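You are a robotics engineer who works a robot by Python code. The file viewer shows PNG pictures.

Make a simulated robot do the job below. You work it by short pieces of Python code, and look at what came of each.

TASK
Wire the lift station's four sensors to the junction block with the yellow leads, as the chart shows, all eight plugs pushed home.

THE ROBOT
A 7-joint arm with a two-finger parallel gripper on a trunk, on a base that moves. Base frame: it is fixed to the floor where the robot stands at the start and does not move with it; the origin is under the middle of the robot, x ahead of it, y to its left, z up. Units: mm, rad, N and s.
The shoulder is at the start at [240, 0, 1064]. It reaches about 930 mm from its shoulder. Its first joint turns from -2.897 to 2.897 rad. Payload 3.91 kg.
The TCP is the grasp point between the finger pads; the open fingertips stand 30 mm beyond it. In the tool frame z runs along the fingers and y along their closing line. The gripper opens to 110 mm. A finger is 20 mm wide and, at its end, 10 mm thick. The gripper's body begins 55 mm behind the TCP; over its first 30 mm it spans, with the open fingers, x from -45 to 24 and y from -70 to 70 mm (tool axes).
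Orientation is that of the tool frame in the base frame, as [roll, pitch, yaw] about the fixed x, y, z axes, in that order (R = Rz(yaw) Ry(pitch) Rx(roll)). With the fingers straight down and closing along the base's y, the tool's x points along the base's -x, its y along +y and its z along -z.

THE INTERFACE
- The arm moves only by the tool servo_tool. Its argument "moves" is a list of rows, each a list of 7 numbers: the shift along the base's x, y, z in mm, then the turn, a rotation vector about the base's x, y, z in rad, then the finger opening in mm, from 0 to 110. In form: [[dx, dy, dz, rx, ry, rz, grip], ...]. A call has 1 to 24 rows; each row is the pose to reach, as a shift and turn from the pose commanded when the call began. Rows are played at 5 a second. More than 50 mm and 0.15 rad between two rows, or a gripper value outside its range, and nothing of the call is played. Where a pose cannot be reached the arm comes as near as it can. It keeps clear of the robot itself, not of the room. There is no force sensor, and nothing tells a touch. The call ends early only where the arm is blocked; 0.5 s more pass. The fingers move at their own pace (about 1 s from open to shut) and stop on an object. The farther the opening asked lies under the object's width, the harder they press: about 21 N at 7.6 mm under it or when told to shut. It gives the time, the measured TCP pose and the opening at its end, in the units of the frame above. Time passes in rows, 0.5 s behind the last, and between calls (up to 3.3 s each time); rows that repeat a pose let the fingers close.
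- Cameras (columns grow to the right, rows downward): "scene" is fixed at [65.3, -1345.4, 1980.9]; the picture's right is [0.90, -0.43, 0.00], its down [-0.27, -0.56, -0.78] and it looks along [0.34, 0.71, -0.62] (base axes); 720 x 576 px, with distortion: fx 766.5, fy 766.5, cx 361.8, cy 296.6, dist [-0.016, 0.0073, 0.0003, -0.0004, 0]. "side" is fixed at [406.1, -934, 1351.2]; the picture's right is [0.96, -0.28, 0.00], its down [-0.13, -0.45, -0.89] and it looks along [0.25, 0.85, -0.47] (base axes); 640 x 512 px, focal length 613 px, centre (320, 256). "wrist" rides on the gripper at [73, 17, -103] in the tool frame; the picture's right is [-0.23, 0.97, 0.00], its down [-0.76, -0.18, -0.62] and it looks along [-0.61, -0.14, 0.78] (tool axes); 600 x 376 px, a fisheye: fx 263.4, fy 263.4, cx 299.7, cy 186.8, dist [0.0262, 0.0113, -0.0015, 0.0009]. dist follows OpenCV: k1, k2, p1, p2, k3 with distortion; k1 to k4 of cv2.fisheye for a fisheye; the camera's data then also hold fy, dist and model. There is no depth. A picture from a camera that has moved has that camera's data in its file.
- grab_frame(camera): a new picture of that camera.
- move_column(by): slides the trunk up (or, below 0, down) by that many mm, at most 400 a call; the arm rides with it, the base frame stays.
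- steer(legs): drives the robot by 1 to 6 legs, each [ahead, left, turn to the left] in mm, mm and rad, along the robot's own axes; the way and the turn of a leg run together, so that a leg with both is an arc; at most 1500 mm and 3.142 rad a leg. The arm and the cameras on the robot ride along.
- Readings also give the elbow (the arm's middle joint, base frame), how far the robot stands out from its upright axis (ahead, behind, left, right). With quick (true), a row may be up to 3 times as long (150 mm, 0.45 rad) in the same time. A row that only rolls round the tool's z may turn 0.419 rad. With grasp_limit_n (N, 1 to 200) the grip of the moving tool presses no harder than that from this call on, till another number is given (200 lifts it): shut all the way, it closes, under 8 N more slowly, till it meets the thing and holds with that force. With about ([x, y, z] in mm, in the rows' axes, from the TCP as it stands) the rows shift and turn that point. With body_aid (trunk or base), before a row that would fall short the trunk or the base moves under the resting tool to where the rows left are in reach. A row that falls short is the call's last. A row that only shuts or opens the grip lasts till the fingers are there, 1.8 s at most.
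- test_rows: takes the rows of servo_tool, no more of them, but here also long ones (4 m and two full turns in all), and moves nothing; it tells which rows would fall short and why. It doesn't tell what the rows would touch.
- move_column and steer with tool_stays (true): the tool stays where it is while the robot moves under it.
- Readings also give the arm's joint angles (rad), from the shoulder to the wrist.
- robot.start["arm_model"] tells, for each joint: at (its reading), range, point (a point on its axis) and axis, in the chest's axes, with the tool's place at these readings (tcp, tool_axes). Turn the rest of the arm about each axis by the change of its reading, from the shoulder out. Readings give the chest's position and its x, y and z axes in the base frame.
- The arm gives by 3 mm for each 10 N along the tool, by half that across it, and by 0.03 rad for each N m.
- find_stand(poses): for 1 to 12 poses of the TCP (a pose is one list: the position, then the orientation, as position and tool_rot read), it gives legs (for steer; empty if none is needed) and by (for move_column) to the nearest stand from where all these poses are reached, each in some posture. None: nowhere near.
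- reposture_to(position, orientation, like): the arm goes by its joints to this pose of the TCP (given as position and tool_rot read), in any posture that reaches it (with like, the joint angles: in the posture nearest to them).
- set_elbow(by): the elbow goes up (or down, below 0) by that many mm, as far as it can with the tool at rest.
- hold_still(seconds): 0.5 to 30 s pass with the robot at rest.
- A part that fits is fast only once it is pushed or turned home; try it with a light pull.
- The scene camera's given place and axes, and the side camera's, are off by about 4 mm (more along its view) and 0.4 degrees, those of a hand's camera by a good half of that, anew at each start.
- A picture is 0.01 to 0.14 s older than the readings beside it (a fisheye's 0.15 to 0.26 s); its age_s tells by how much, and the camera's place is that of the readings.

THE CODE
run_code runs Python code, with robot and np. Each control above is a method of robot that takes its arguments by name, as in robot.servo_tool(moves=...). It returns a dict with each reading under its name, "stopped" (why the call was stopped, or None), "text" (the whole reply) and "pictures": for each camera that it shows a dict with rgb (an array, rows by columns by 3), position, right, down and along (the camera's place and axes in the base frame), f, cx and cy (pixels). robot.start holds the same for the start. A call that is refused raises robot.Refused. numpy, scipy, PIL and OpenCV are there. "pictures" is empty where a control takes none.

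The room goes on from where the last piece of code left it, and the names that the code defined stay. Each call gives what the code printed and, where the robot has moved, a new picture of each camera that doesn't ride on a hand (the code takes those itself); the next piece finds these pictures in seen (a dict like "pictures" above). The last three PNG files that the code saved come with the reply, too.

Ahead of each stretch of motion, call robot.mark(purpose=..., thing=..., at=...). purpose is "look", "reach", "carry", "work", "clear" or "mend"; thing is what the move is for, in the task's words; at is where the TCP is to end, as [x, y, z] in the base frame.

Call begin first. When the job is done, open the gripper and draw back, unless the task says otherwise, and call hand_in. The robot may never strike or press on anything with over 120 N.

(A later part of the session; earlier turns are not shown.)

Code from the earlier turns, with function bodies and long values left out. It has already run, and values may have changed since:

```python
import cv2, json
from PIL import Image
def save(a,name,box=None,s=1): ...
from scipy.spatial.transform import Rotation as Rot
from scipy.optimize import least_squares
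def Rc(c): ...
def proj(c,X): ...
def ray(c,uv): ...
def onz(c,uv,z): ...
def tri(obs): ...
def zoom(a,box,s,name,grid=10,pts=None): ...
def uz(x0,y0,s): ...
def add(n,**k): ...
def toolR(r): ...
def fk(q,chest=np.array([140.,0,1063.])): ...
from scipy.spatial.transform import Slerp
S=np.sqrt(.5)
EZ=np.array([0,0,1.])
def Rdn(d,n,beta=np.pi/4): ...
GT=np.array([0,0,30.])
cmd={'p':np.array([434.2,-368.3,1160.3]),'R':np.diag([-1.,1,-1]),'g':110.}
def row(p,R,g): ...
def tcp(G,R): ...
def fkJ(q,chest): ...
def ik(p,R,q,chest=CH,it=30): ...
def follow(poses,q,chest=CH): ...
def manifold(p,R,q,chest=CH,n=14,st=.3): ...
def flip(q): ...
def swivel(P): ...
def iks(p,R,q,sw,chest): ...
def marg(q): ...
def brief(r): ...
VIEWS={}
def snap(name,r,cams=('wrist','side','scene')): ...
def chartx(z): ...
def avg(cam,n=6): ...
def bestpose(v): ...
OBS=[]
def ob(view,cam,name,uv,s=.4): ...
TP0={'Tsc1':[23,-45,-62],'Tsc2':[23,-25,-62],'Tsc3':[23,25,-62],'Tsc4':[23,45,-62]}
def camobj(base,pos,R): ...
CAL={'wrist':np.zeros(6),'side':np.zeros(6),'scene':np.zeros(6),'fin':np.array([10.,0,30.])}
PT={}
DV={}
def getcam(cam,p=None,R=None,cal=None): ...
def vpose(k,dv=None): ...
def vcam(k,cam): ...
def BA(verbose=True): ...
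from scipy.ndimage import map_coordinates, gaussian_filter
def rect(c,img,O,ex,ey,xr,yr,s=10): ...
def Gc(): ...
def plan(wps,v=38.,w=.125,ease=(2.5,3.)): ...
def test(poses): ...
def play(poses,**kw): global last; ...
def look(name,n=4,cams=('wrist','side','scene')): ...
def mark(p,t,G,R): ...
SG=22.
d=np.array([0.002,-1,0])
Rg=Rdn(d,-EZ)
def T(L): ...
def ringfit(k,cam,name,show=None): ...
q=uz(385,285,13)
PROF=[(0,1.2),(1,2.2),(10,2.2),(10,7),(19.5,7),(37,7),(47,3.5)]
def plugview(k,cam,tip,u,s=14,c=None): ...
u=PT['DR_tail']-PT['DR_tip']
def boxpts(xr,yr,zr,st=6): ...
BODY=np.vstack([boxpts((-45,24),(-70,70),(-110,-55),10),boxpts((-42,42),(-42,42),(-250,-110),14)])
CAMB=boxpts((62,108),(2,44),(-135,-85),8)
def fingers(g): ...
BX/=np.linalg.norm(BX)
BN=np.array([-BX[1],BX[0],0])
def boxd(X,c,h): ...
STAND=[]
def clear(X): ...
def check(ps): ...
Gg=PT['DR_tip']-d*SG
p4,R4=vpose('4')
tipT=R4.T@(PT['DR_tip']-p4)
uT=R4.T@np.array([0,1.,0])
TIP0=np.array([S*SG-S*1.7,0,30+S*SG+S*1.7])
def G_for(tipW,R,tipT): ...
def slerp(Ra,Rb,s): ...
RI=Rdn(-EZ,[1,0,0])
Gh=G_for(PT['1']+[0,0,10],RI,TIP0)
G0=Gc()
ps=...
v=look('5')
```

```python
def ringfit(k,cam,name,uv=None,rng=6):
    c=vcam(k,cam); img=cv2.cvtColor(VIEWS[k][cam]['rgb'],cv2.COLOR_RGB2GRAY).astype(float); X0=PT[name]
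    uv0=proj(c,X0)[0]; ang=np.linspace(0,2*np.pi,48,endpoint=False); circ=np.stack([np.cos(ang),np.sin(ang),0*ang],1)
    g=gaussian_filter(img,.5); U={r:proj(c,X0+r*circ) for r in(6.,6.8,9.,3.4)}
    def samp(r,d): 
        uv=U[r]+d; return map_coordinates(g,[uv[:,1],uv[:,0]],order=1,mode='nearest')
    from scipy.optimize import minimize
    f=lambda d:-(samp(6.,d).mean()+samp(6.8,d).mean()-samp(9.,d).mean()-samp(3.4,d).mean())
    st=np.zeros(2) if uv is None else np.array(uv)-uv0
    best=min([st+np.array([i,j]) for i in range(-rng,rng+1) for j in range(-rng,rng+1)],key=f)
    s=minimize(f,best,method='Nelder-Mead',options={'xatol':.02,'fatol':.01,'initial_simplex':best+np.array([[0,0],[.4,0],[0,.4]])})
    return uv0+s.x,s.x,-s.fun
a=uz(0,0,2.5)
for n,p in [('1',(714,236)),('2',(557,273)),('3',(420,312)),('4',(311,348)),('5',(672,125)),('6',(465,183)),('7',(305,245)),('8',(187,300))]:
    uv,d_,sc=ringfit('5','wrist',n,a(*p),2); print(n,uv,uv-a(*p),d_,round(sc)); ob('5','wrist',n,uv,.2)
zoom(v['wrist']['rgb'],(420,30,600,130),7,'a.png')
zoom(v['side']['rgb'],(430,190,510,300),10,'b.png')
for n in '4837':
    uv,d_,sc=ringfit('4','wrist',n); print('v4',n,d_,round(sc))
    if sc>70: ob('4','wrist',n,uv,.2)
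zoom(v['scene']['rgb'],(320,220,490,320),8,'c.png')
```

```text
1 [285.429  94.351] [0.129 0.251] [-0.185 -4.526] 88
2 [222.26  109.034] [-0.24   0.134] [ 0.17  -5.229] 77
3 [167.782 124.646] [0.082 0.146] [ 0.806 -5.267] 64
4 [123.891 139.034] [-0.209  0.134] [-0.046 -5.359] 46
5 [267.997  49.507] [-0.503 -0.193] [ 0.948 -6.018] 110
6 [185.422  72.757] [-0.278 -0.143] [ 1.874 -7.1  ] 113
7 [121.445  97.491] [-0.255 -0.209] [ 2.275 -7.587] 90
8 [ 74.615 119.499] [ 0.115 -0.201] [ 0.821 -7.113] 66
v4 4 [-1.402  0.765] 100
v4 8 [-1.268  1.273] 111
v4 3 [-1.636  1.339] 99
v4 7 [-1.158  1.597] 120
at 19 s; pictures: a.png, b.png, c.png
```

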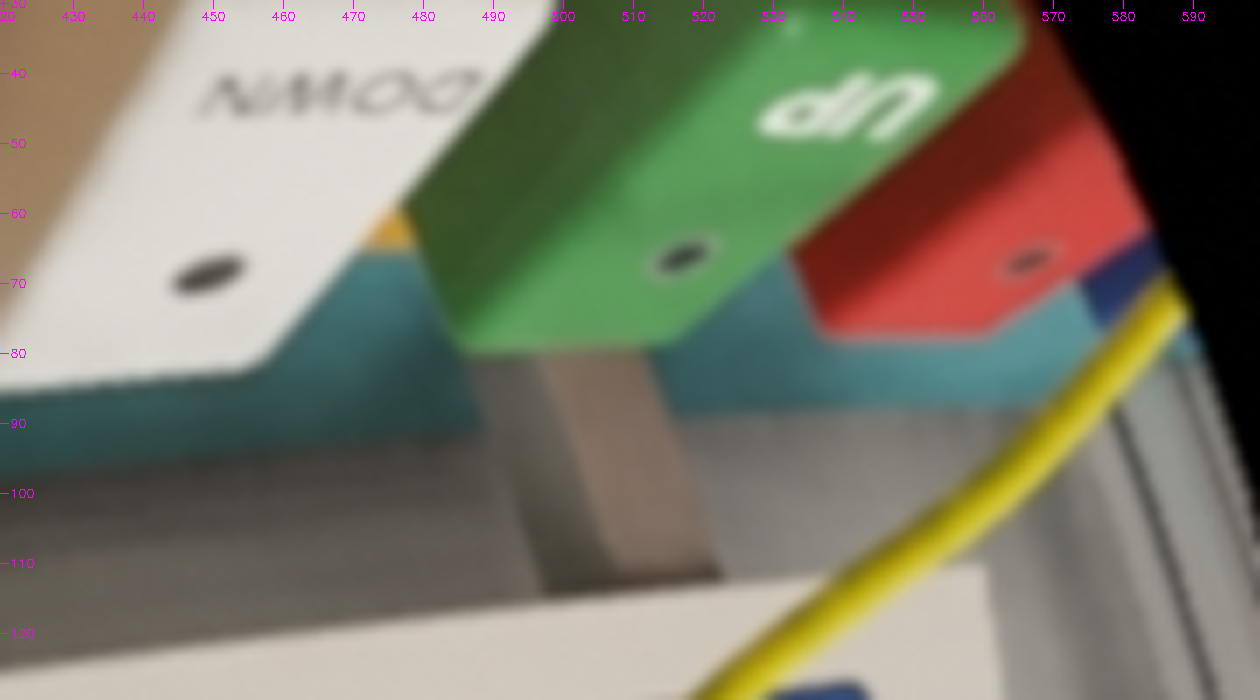

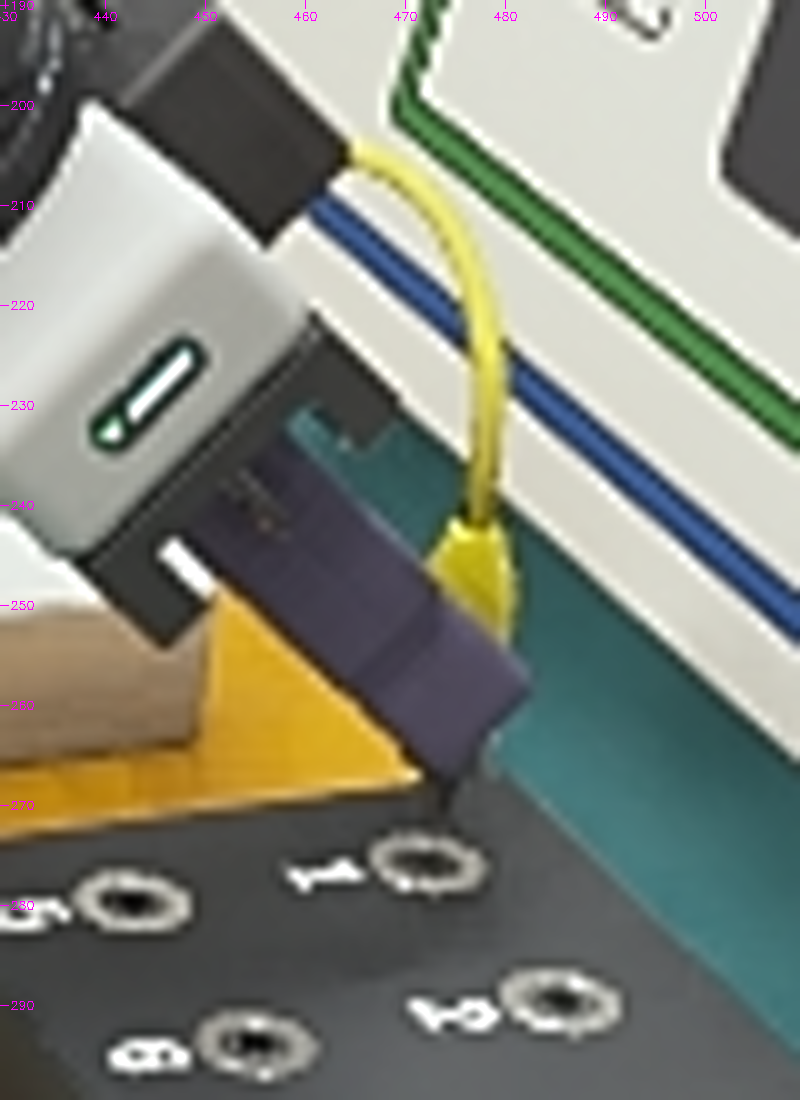

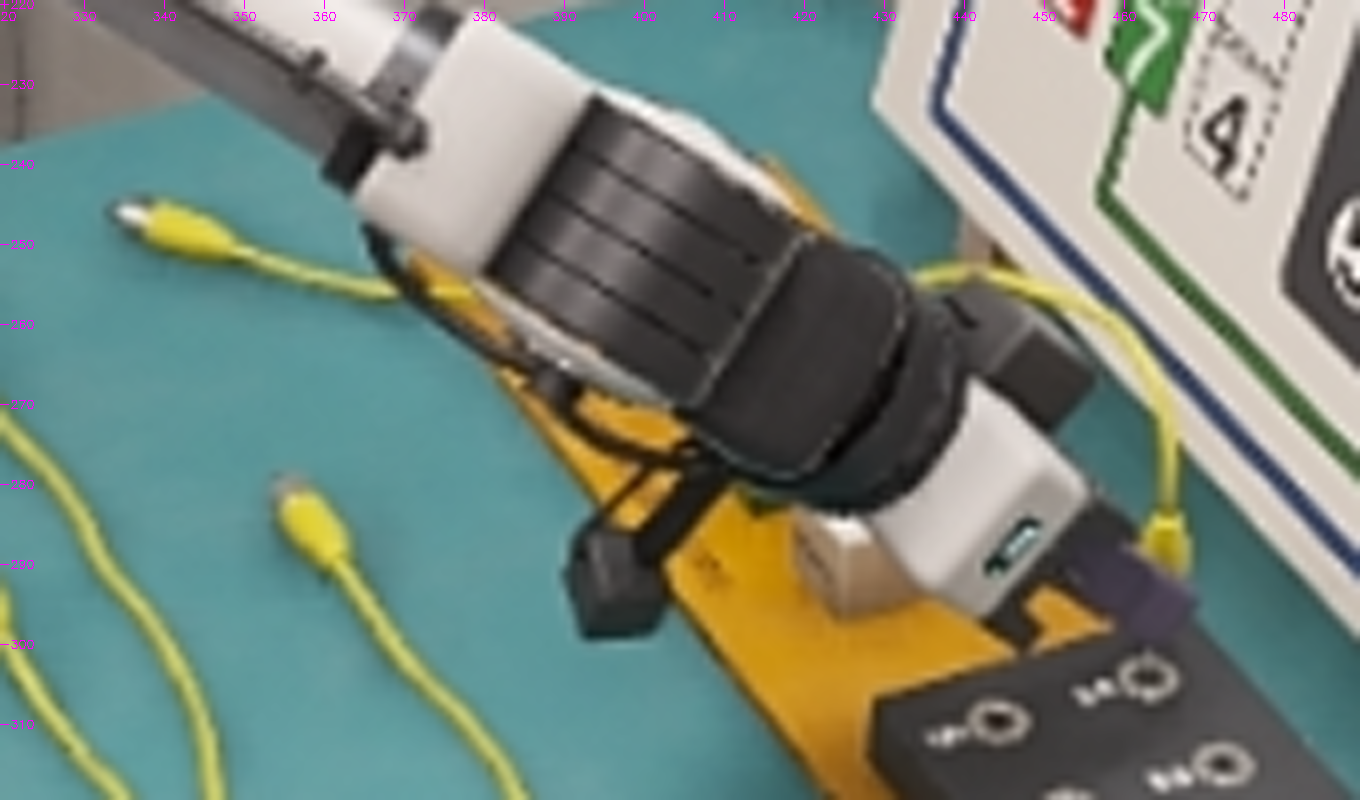

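```python
a=uz(420,30,7)
ob('5','wrist','white',a(209,275),.25); ob('5','wrist','green',a(681,257),.25); ob('5','wrist','red',a(1028,261),.3)
ob('4','wrist','s3',uz(200,80,6)(58,22),.5)
# pin tip held in the fingers, as a tool point
TP0['Ttip1']=list(TIP0)
ob('4','wrist','Ttip1',uz(200,80,6)(522,186),.5); ob('5','wrist','Ttip1',uz(230,60,9)(510,462),.6); ob('5','side','Ttip1',uz(430,190,10)(441,822),.7); ob('4','wrist','DR_tip',uz(200,80,6)(522,186),.8)
src='''
def BA(verbose=True):
    names=sorted({o[2] for o in OBS if o[2][0]!='F'}); views=sorted({o[0] for o in OBS})
    for n in names:
        if n not in PT: PT[n]=np.array(TP0[n],float) if n in TP0 else tri([(vcam(o[0],o[1]),o[3]) for o in OBS if o[2]==n])[0]
    x0=np.r_[CAL['wrist'],CAL['side'],CAL['scene'],CAL['fin'],np.concatenate([DV.get(k,np.zeros(6)) for k in views]),np.concatenate([PT[n] for n in names])]
    groups={}
    for o in OBS: groups.setdefault((o[0],o[1]),[]).append(o)
    def un(x):
        cal={'wrist':x[:6],'side':x[6:12],'scene':x[12:18],'fin':x[18:21]}
        dv={k:x[21+6*i:27+6*i] for i,k in enumerate(views)}; o=21+6*len(views)
        return cal,dv,{n:x[o+3*i:o+3*i+3] for i,n in enumerate(names)}
    def res(x,full=False):
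        cal,dv,pt=un(x); out=[]; info=[]
        for (k,cam),L in groups.items():
            p,R=vpose(k,dv); c=getcam(cam,p,R,cal); X=[]
            for o in L:
                n=o[2]
                if n[0]=='F': X.append(p+R@np.array([cal['fin'][0]*(1 if n[2]=='u' else -1),(VIEWS[k]['g']/2+cal['fin'][1])*(1 if n[1]=='p' else -1),cal['fin'][2]]))
                elif n[0]=='T': X.append(p+R@pt[n])
                else: X.append(pt[n])
            e=proj(c,X)-np.array([o[3] for o in L]); out.append((e/np.array([o[4] for o in L])[:,None]).ravel())
            if full: info+=[(k,cam,o[2],ee,o[4]) for o,ee in zip(L,e)]
        if full: return info
        out+=[cal['wrist']/np.r_[[2.5]*3,[.004]*3],cal['side']/np.r_[[4.]*3,[.006]*3],cal['scene']/np.r_[[4.]*3,[.006]*3],(cal['fin']-[10,0,30])/[.7,.7,.7]]
        out+=[d/np.r_[[1.2]*3,[.004]*3] for d in dv.values()]
        zb=np.array([pt[n][2] for n in '12345678']); zs=np.array([pt[n][2] for n in('blue','red','green','white')]); zc=np.array([pt[n][2] for n in('s1','s2','s3','s4')])
        out+=[(zb-zb.mean())/.05,(zs-zs.mean())/.05,(zc-zc.mean())/.2]
        zt=np.array([pt[n][2] for n in names if n.endswith('_tip') or n.endswith('_tail')]); out.append((zt-zt.mean())/.7)
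        out.append(np.r_[(pt['Tsc1']-pt['Tsc4']*[1,-1,1]),(pt['Tsc2']-pt['Tsc3']*[1,-1,1]),(pt['Tsc1']-pt['Tsc2'])[[0,2]]]/.2)
        # the sockets form a regular, square grid; the sensors a regular row along it
        e=(pt['4']-pt['1']+pt['8']-pt['5'])/6; f=(pt['1']-pt['5']+pt['4']-pt['8'])/2
        for i in range(4): out+=[(pt[str(1+i)]-pt['1']-i*e)[:2]/.05,(pt[str(5+i)]-pt['1']+f-i*e)[:2]/.05]
        out.append([e@f/42/.05]); g=(pt['white']-pt['blue'])/3
        out+=[(pt['red']-pt['blue']-g)[:2]/.1,(pt['green']-pt['blue']-2*g)[:2]/.1,[np.cross(g,e)[2]/42/.1]]
        for n in names:
            if n.startswith('Ttip'): out.append([pt[n][1]/.3,(pt[n]-TIP0)@np.array([-S,0,S])/1.])
        return np.concatenate(out)
    s=least_squares(res,x0,loss='soft_l1',f_scale=2,x_scale='jac',max_nfev=30)
    cal,dv,pt=un(s.x); CAL.update(cal); DV.update(dv); PT.update(pt)
    sd=un(np.sqrt(np.diag(np.linalg.pinv(s.jac.T@s.jac))))
    if verbose:
        print('cost',s.cost,len(s.fun))
        for k in cal: print(k,cal[k]*([1,1,1,1e3,1e3,1e3] if k!='fin' else 1),'+-',sd[0][k]*([1,1,1,1e3,1e3,1e3] if k!='fin' else 1))
        for k in dv: print('view',k,dv[k]*[1,1,1,1e3,1e3,1e3])
        for n in names:
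            if len(n)==1 or n in('blue','red','green','white','DR_tip','CR_tip','s3') or n.startswith('Ttip'): print(n,np.round(pt[n],1),np.round(sd[2][n],1))
        for i in res(s.x,True):
            if np.abs(i[3]).max()>2*i[4]: print('  big',i)
'''
exec(src); BA()
p5,R5=vpose('5'); print('tip-socket',p5+R5@PT['Ttip1']-PT['1'], 'nominal',p5+R5@TIP0-PT['1'],'true-cmd',p5-cmd['p'],Rot.from_matrix(R5@cmd['R'].T).as_rotvec()*1e3)
tip=p5+R5@PT['Ttip1']; u=R5@np.array([-S,0,-S])
Image.fromarray(np.vstack([plugview('5',c,tip,u) for c in('wrist','side','scene')])).save('a.png')
```

```text
cost 63.68219285969677 451
wrist [-1.948  4.292  0.754  0.175 -3.101  0.624] +- [0.38  0.188 0.69  2.079 1.512 1.452]
side [-0.169  1.63   0.335  1.934 -0.587 -1.701] +- [1.485 1.403 1.53  1.262 1.754 1.804]
scene [ 0.85  -1.135  3.415  0.297  2.562 -3.928] +- [2.73  2.567 3.061 1.575 1.654 2.031]
fin [ 9.835  0.929 29.592] +- [0.191 0.177 0.612]
view 0 [ 0.266 -0.032 -0.317 -1.521 -1.075 -2.982]
view 1 [ 0.233  0.4    0.067 -0.012 -0.647 -1.778]
view 2 [-0.083  0.717 -0.531  1.477  3.394 -1.373]
view 3 [-0.017 -0.084 -0.432  0.413 -5.344  0.984]
view 4 [-0.319 -0.62  -1.068  1.812  2.996 -0.141]
view 5 [-0.141 -0.414  2.919 -2.965  3.764  8.827]
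1 [ 849.8 -223.1  892.3] [0.8 0.8 0.9]
2 [ 848.5 -265.   892.3] [0.7 0.7 0.9]
3 [ 847.2 -307.   892.3] [0.7 0.7 0.9]
4 [ 846.  -348.9  892.3] [0.7 0.7 0.9]
5 [ 801.8 -221.6  892.3] [0.7 0.7 0.9]
6 [ 800.5 -263.5  892.3] [0.7 0.7 0.9]
7 [ 799.2 -305.5  892.2] [0.7 0.7 0.9]
8 [ 797.9 -347.4  892.3] [0.7 0.7 0.9]
CR_tip [ 666.6 -515.3  867.4] [1.  1.  1.1]
DR_tip [ 716.7 -360.6  867.5] [0.7 0.8 1. ]
Ttip1 [14.   0.  48.4] [0.4 0.2 1. ]
blue [842.3  42.8 898.4] [1.2 1.6 1. ]
green [839.  -67.4 898.4] [1.  1.1 1. ]
red [840.6 -12.2 898.4] [1.1 1.4 1. ]
s3 [ 765.7 -395.6  866.9] [0.7 0.7 0.9]
white [ 837.3 -122.4  898.4] [1. 1. 1.]
  big ('3', 'wrist', '8', array([-0.423, -0.09 ]), 0.2)
  big ('3', 'wrist', 'BR_tip', array([ 1.887, -0.266]), 0.8)
  big ('3', 'wrist', 'Fml', array([ 0.336, -2.071]), 0.7)
  big ('3', 'side', 'Tsc1', array([ 0.145, -0.605]), 0.3)
  big ('5', 'side', 'Ttip1', array([-0.521, -1.925]), 0.7)
tip-socket [-0.193 -1.067 11.172] nominal [-1.593 -1.108 12.028] true-cmd [-1.403 -1.222  1.541] [-4.499  2.894 12.221]
at 19 s; pictures: a.png
```

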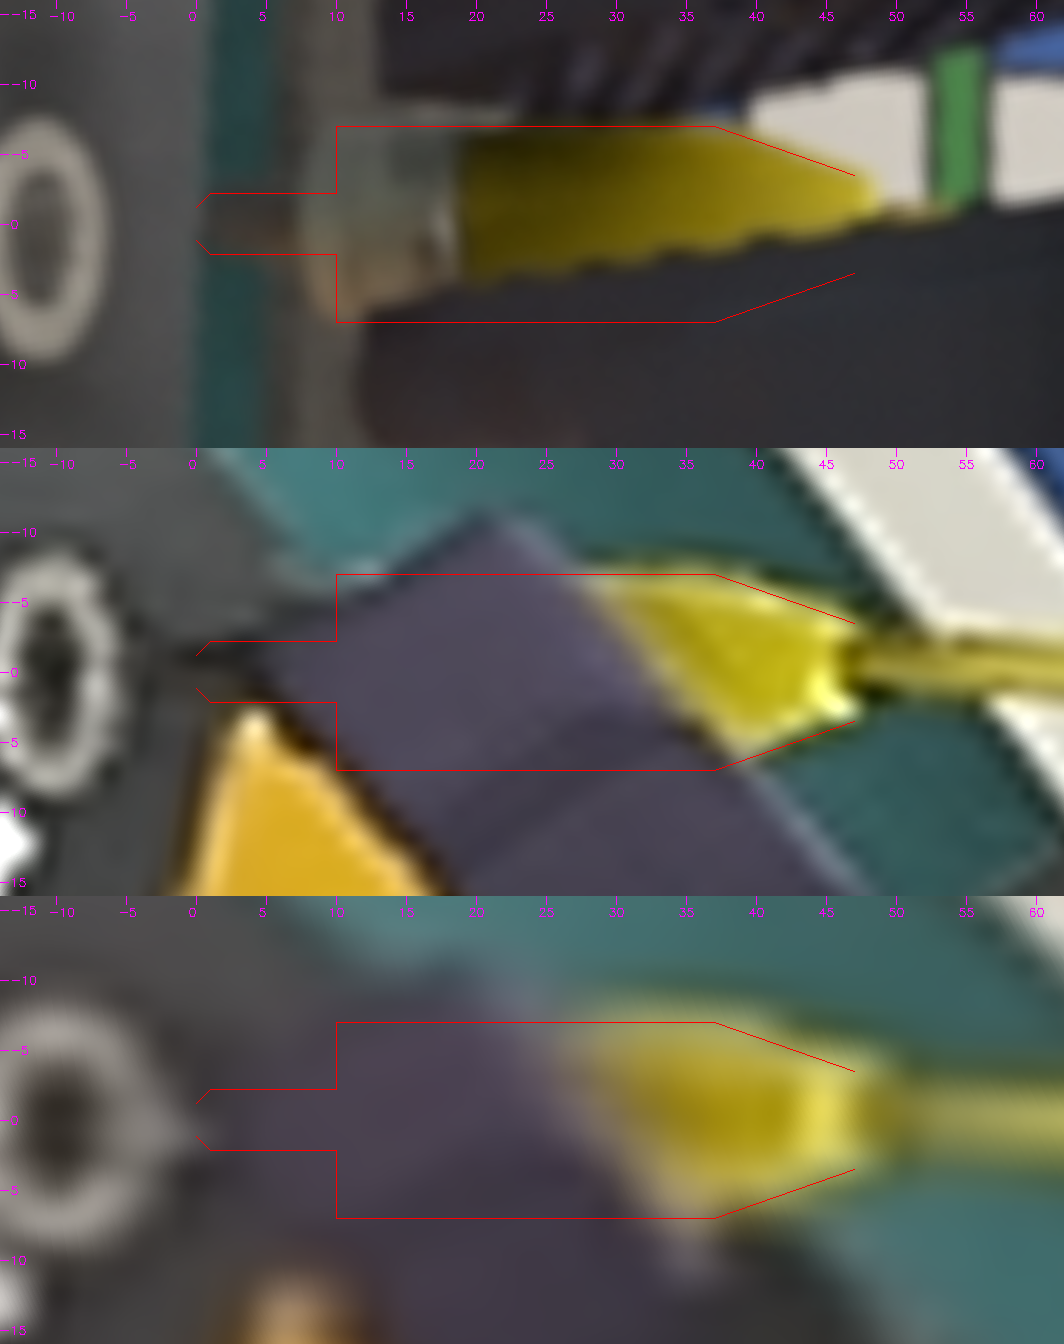

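```python
def pnp(k,names=None,extra=(),rng=3,minsc=40,verbose=True):
    """pose of view k from the block's rings and the sensors' holes in the wrist picture"""
    O=[(PT[n],np.array(uv,float),s) for n,uv,s in extra]
    for n in (names or ''):
        uv,d_,sc=ringfit(k,'wrist',n,rng=rng)
        if verbose: print('  ring',n,np.round(d_,1),round(sc),end=';')
        if sc>minsc: O.append((PT[n],uv,.2))
    X=np.array([o[0] for o in O]); U=np.array([o[1] for o in O]); sg=np.array([o[2] for o in O])[:,None]
    def res(d): return np.r_[((proj(getcam('wrist',*vpose(k,{k:d})),X)-U)/sg).ravel(),d/np.r_[[2.]*3,[.006]*3]]
    s=least_squares(res,DV.get(k,np.zeros(6)),loss='soft_l1',f_scale=2,x_scale=[1,1,1,.003,.003,.003]); DV[k]=s.x
    p,R=vpose(k); v=VIEWS[k]
    print('\n  pnp',k,'rms',np.round(np.sqrt(np.mean(s.fun[:-6]**2)),2),'true-cmd',np.round(p-v['pc'],1),np.round(Rot.from_matrix(R@v['Rc'].T).as_rotvec()*1e3,1),'true-read',np.round(s.x*[1,1,1,1e3,1e3,1e3],1))
    return p,R
def carryover(k,k0):
    p0,R0_=vpose(k0); v0=VIEWS[k0]; v=VIEWS[k]
    p=p0-v0['pc']+v['pc']; R=R0_@v0['Rc'].T@v['Rc']
    DV[k]=np.r_[p-v['pb'],Rot.from_matrix(R@v['Rb'].T).as_rotvec()]
def views(k,tipT,uT=np.array([-S,0,-S]),cams=('wrist','side','scene'),name='a.png'):
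    p,R=vpose(k); Image.fromarray(np.vstack([plugview(k,c,p+R@tipT,R@uT) for c in cams])).save(name)
tipT=PT['Ttip1'].copy()
mark('work','right plug of the first lead, into socket 1',Gc()+[0,1,-23],RI)
ps=plan([(Gc()+[-.4,1.0,-10.7],RI,0,4)],ease=(1,2)); print(len(ps))
r=play(ps); v=look('6'); carryover('6','5'); p,R=pnp('6','1235678'); print('tip-socket',p+R@tipT-PT['1'])
views('6',tipT)
```

```text
4
t 20.6 G [ 847.6 -222.   914.1] err [-0.5 -1.8  0.2] [-1. -2.  2.] grip 12.4 q [-0.94  1.79  1.97  1.84 -0.82 -0.75 -1.38] elbow [ 434.   -3. 1227.] trunk [-679.0, 4.0]
  ring 1 [-0.8  1.9] 59;  ring 2 [-1.7  2.5] 72;  ring 3 [-1.7  3. ] 57;  ring 5 [-1.7  2.1] 97;  ring 6 [-3.3  3.6] 117;  ring 7 [-2.9  4.2] 88;  ring 8 [-2.9  4.6] 62;
  pnp 6 rms 0.75 true-cmd [ 0.4 -1.  -0.6] [ 1.7 -3.9  7.6] true-read [ 0.2 -0.2 -0.5  3.7 -0.7  5.2]
tip-socket [ 1.524  0.273 -1.548]
at 21 s; pictures: scene, side, a.png
```

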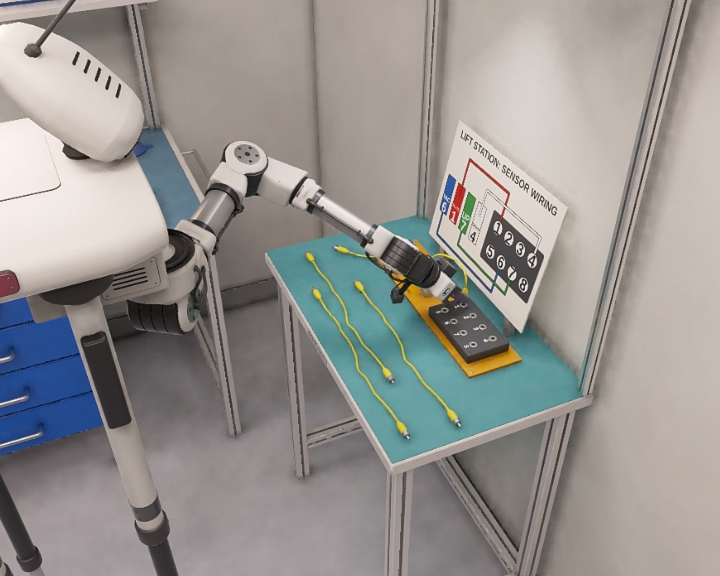

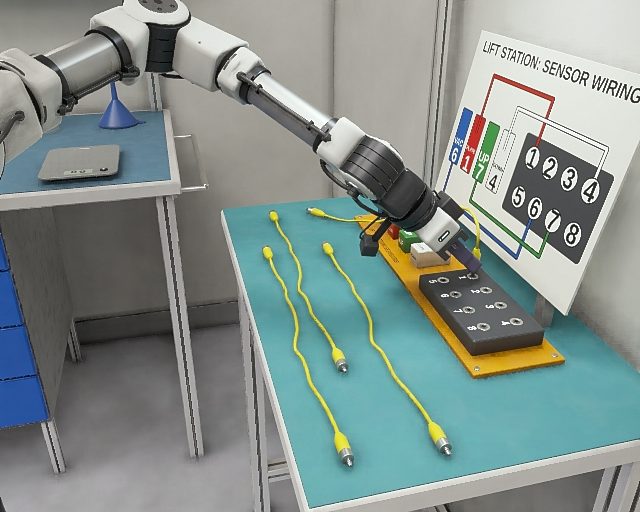

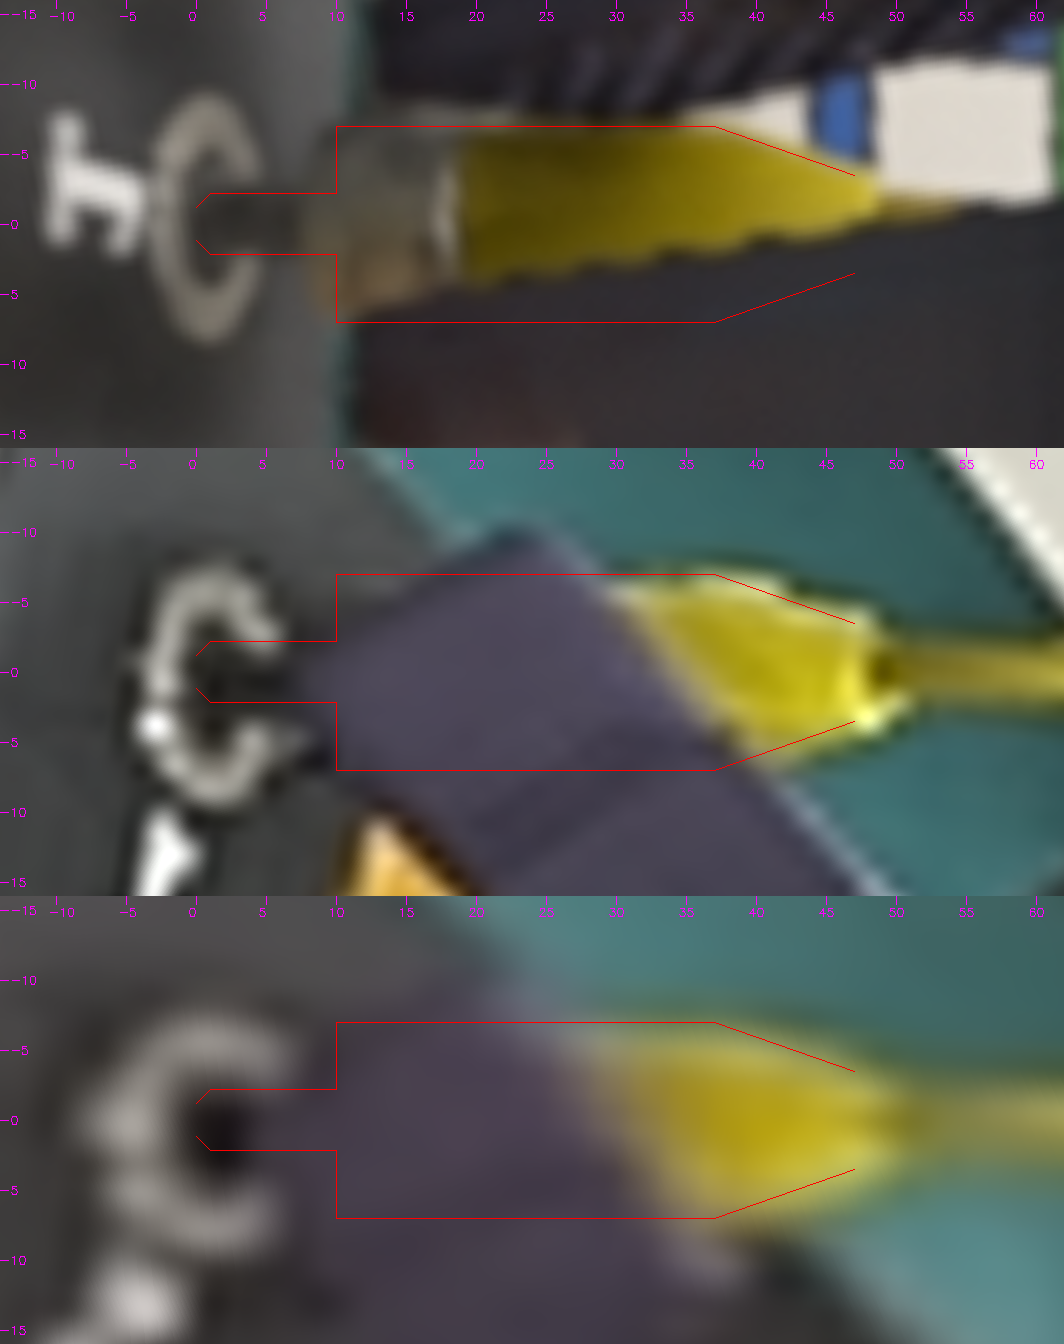

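```python
G6=Gc()
ps=plan([(G6+[-1.0,-.3,-3],RI,0,2.5),(G6+[-.5,-.3,-13.5],RI,0,3)],ease=(1,2)); print(len(ps))
r=play(ps); v=look('7'); carryover('7','6'); DV['7'][2]+=3; p,R=pnp('7','235678',rng=5); print('tip-socket',p+R@tipT-PT['1'])
views('7',tipT)
zoom(v['wrist']['rgb'],(230,80,350,200),9,'b.png',grid=10)
```

```text
6
t 22.0 G [ 847.1 -222.3  900.6] err [0.7 0.  6.1] [ -0. -13.   2.] grip 12.4 q [-0.94  1.76  1.97  1.84 -0.77 -0.76 -1.4 ] elbow [ 436.   -2. 1221.] trunk [-679.0, 4.0]
  ring 2 [ 5.3 -2.2] 9;  ring 3 [4.2 6.7] 11;  ring 5 [-2.5 -9. ] 86;  ring 6 [3.5 2.9] 20;  ring 7 [-0.3 -7.6] 74;  ring 8 [-0.2 -6.7] 50;
  pnp 7 rms 0.34 true-cmd [ 0.2 -0.7  7.1] [  2.8 -13.2   5.9] true-read [ 0.2 -0.4  1.2  3.6  0.1  2.6]
tip-socket [ 1.263  0.369 -7.097]
at 22 s; pictures: scene, side, a.png, b.png
```

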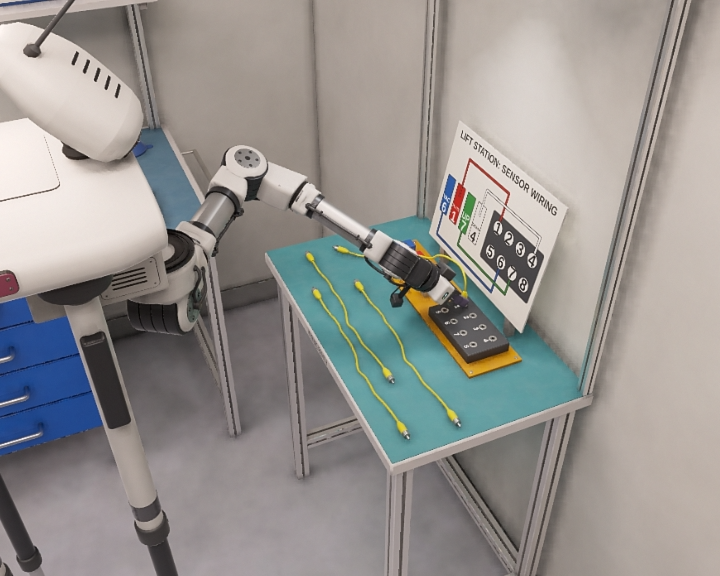

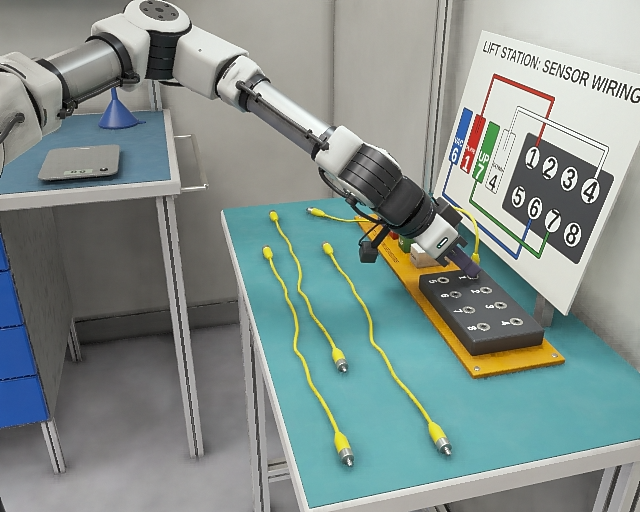

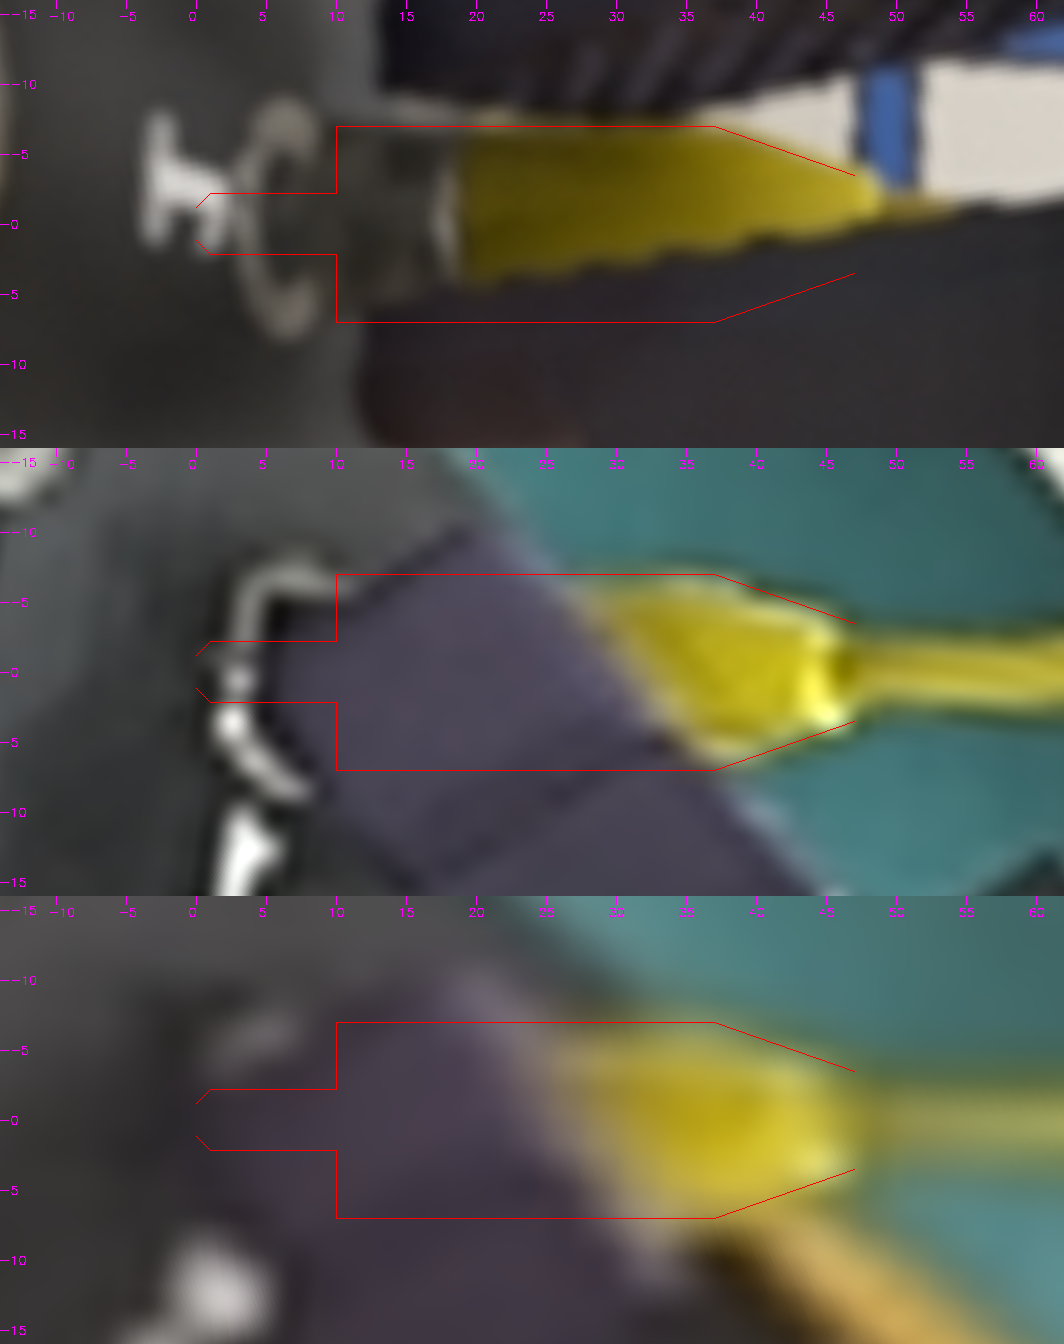

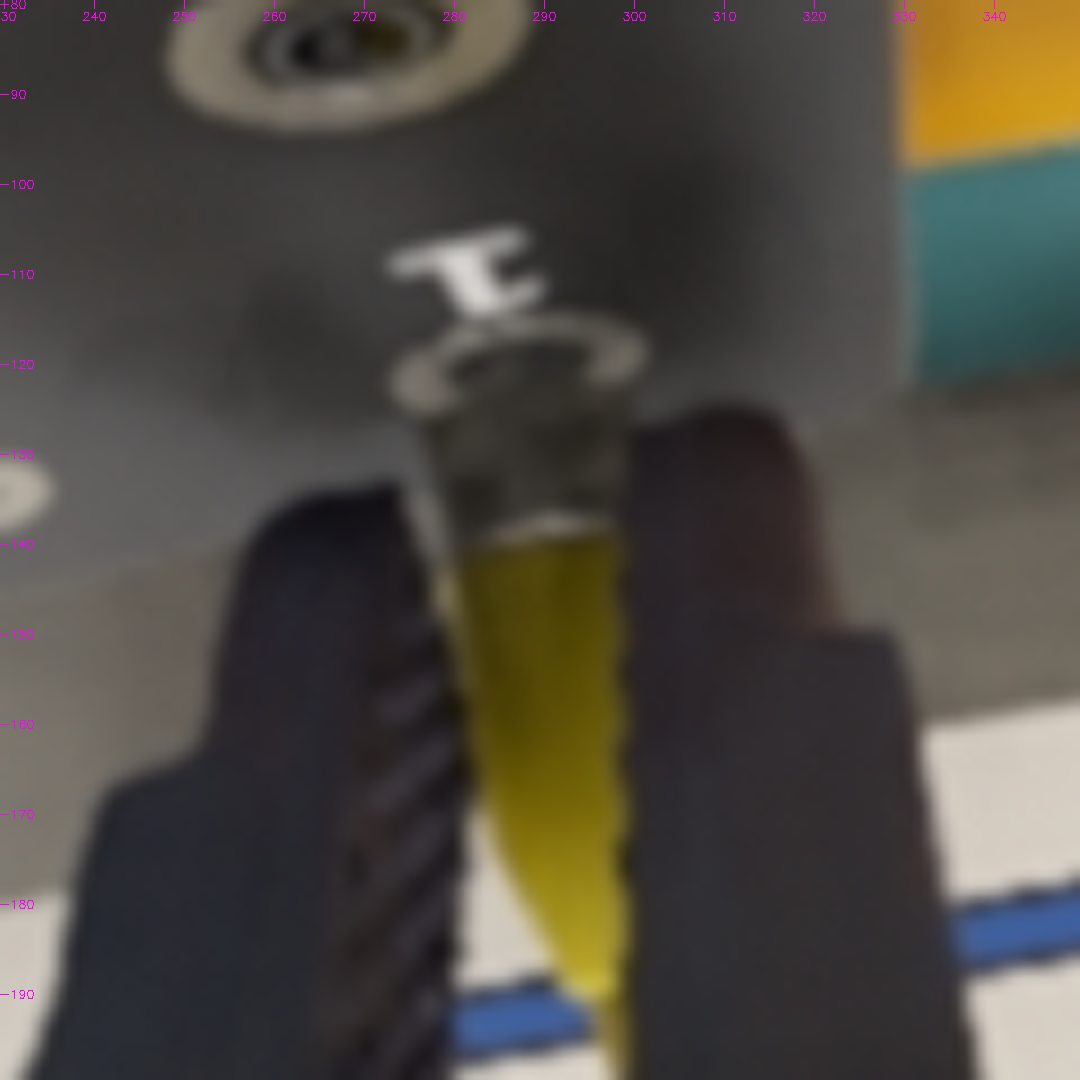

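```python
v=look('7b'); print(np.abs(v['wrist']['rgb'].astype(float)-VIEWS['7']['wrist']['rgb']).mean())
G7=Gc()
ps=plan([(G7+[0,0,-4],RI,0,2)],ease=(1,1)); print(len(ps))
r=play(ps); v=look('8'); DV['8']=DV['7'].copy(); p,R=pnp('8','235678',rng=5); print('tip-socket',p+R@tipT-PT['1'])
views('8',tipT)
zoom(v['wrist']['rgb'],(230,80,350,200),9,'b.png',grid=10)
```

```text
0.433423463356974
3
t 22.7 G [ 847.1 -222.3  896.6] err [ 0.5 -0.1 10. ] [  1. -17.   3.] grip 12.4 q [-0.94  1.76  1.97  1.84 -0.76 -0.76 -1.4 ] elbow [ 435.   -0. 1217.] trunk [-679.0, 4.0]
  ring 2 [0.2 4.3] 60;  ring 3 [-0.3  3.8] 43;  ring 5 [0.3 6.2] 91;  ring 6 [0.2 5.8] 113;  ring 7 [0. 5.] 74;  ring 8 [-0.2  4.3] 51;
  pnp 8 rms 0.51 true-cmd [-0.4 -0.4  7.8] [  4.  -19.7   8.3] true-read [-0.4  0.  -1.4  2.7 -1.   5.3]
tip-socket [  0.928   0.73  -10.176]
at 23 s; pictures: scene, side, a.png, b.png
```

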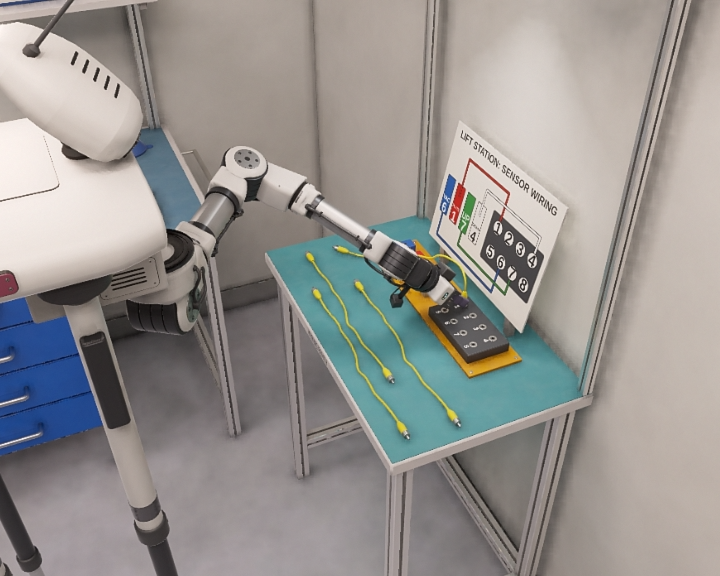

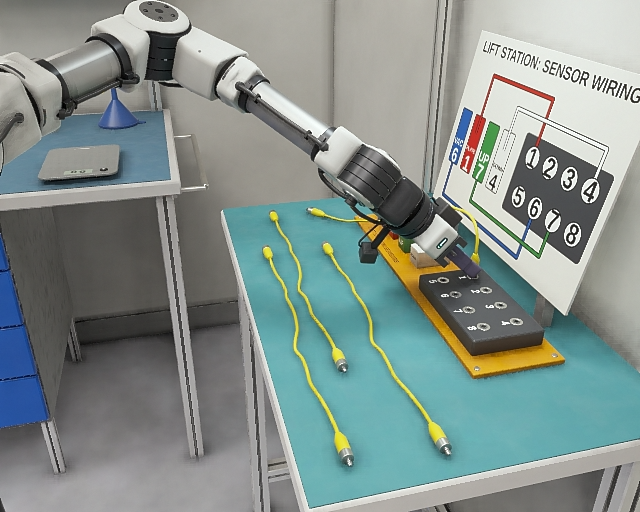

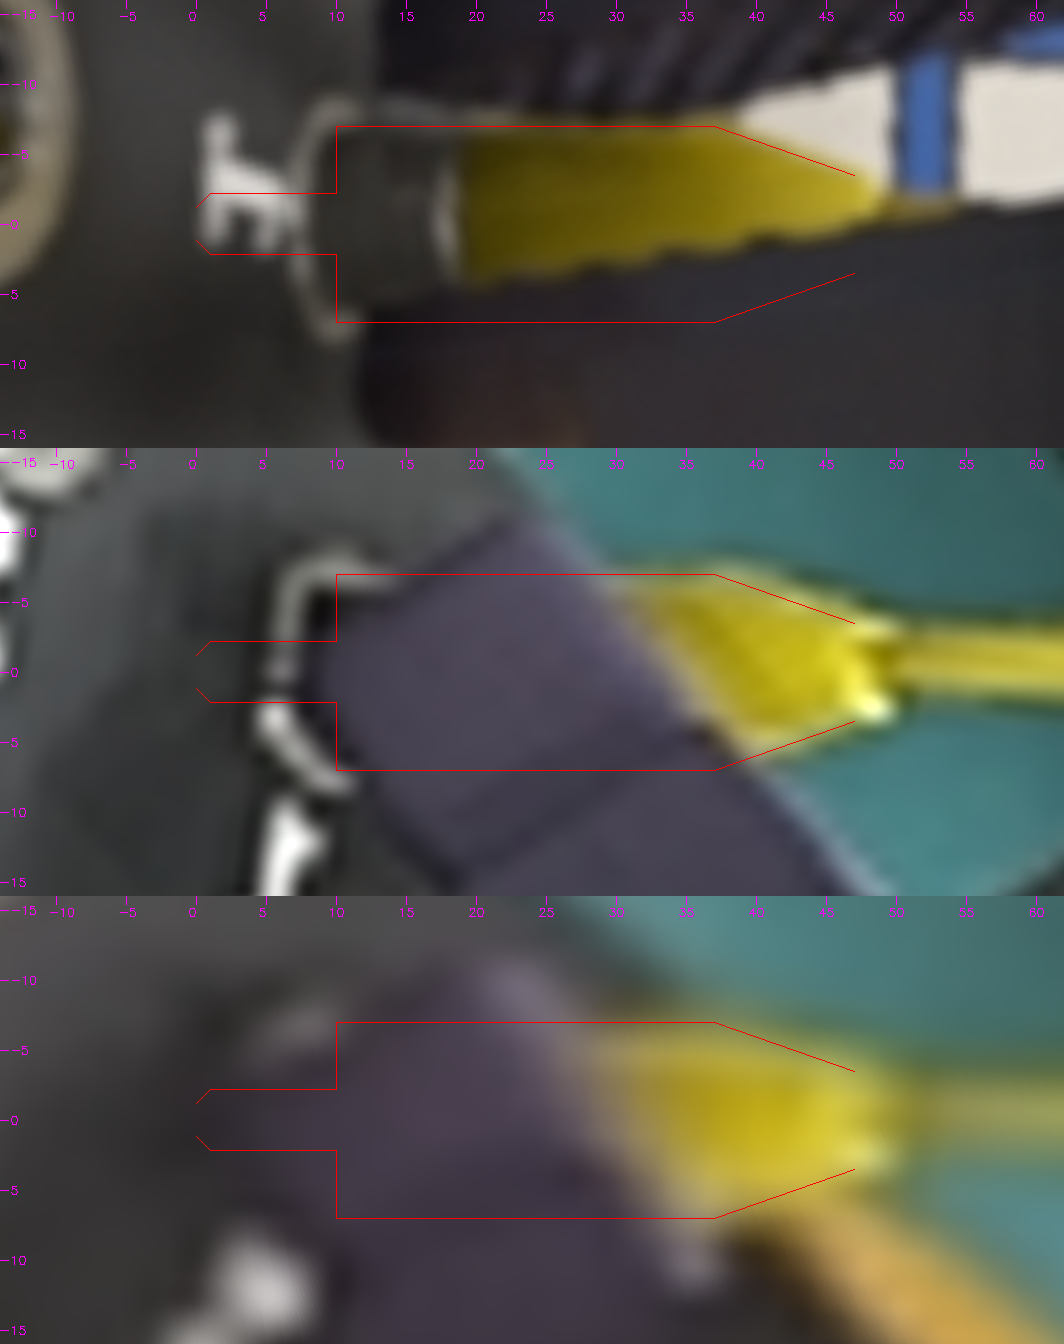

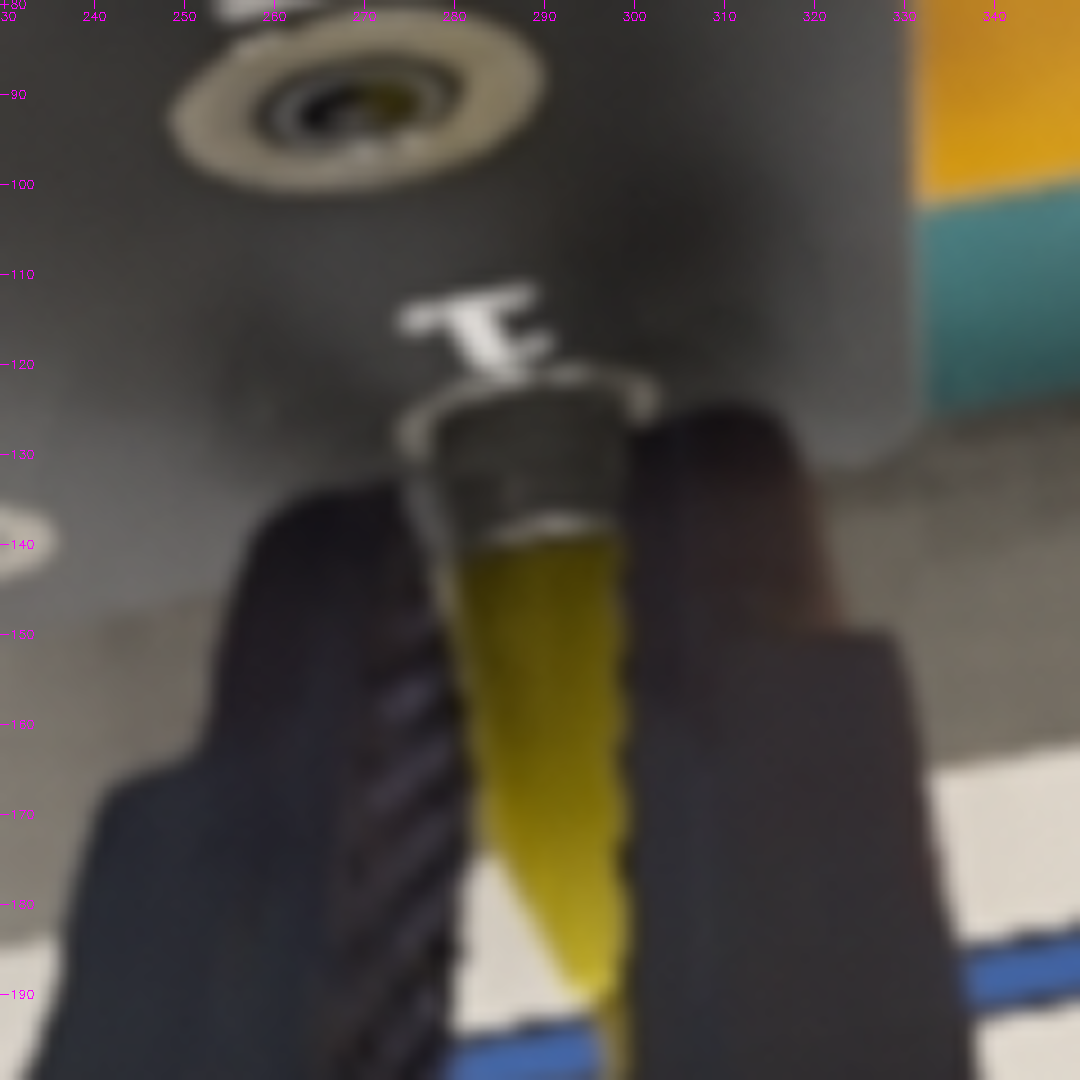

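```python
def hold(ps,n=2): return ps+[ps[-1]]*n
G8=Gc(); Gp=np.array([G8[0]-.3,G8[1],909.3])
ps=hold(plan([(Gp,RI,0,5)],ease=(1,2)),1); print(len(ps))
r=play(ps); v=look('9'); DV['9']=np.zeros(6); p,R=pnp('9','235678',rng=5); print('tip-socket',p+R@tipT-PT['1'])
views('9',tipT)
Image.fromarray(np.hstack([zoom(VIEWS[k]['wrist']['rgb'],(260,100,320,160),12,None) for k in('8','9')])).save('b.png')
```

```text
5
t 23.8 G [ 846.8 -222.3  909.3] err [ 1.3  0.  -2.1] [-3.  5.  2.] grip 12.4 q [-0.93  1.79  1.98  1.84 -0.82 -0.75 -1.39] elbow [ 439.   -3. 1224.] trunk [-679.0, 4.0]
  ring 2 [-0.1  2.4] 56;  ring 3 [-0.3  2.4] 46;  ring 5 [0.9 3.7] 87;  ring 6 [0. 4.] 109;  ring 7 [-0.3  3.8] 72;  ring 8 [-1.1  3.8] 51;
  pnp 9 rms 0.54 true-cmd [ 0.3 -0.4 -4.7] [ 1.1 -5.8  7.2] true-read [-0.3 -0.2 -1.7  4.3 -9.9  4.7]
tip-socket [  0.714   0.554 -10.345]
at 24 s; pictures: scene, side, a.png, b.png
```

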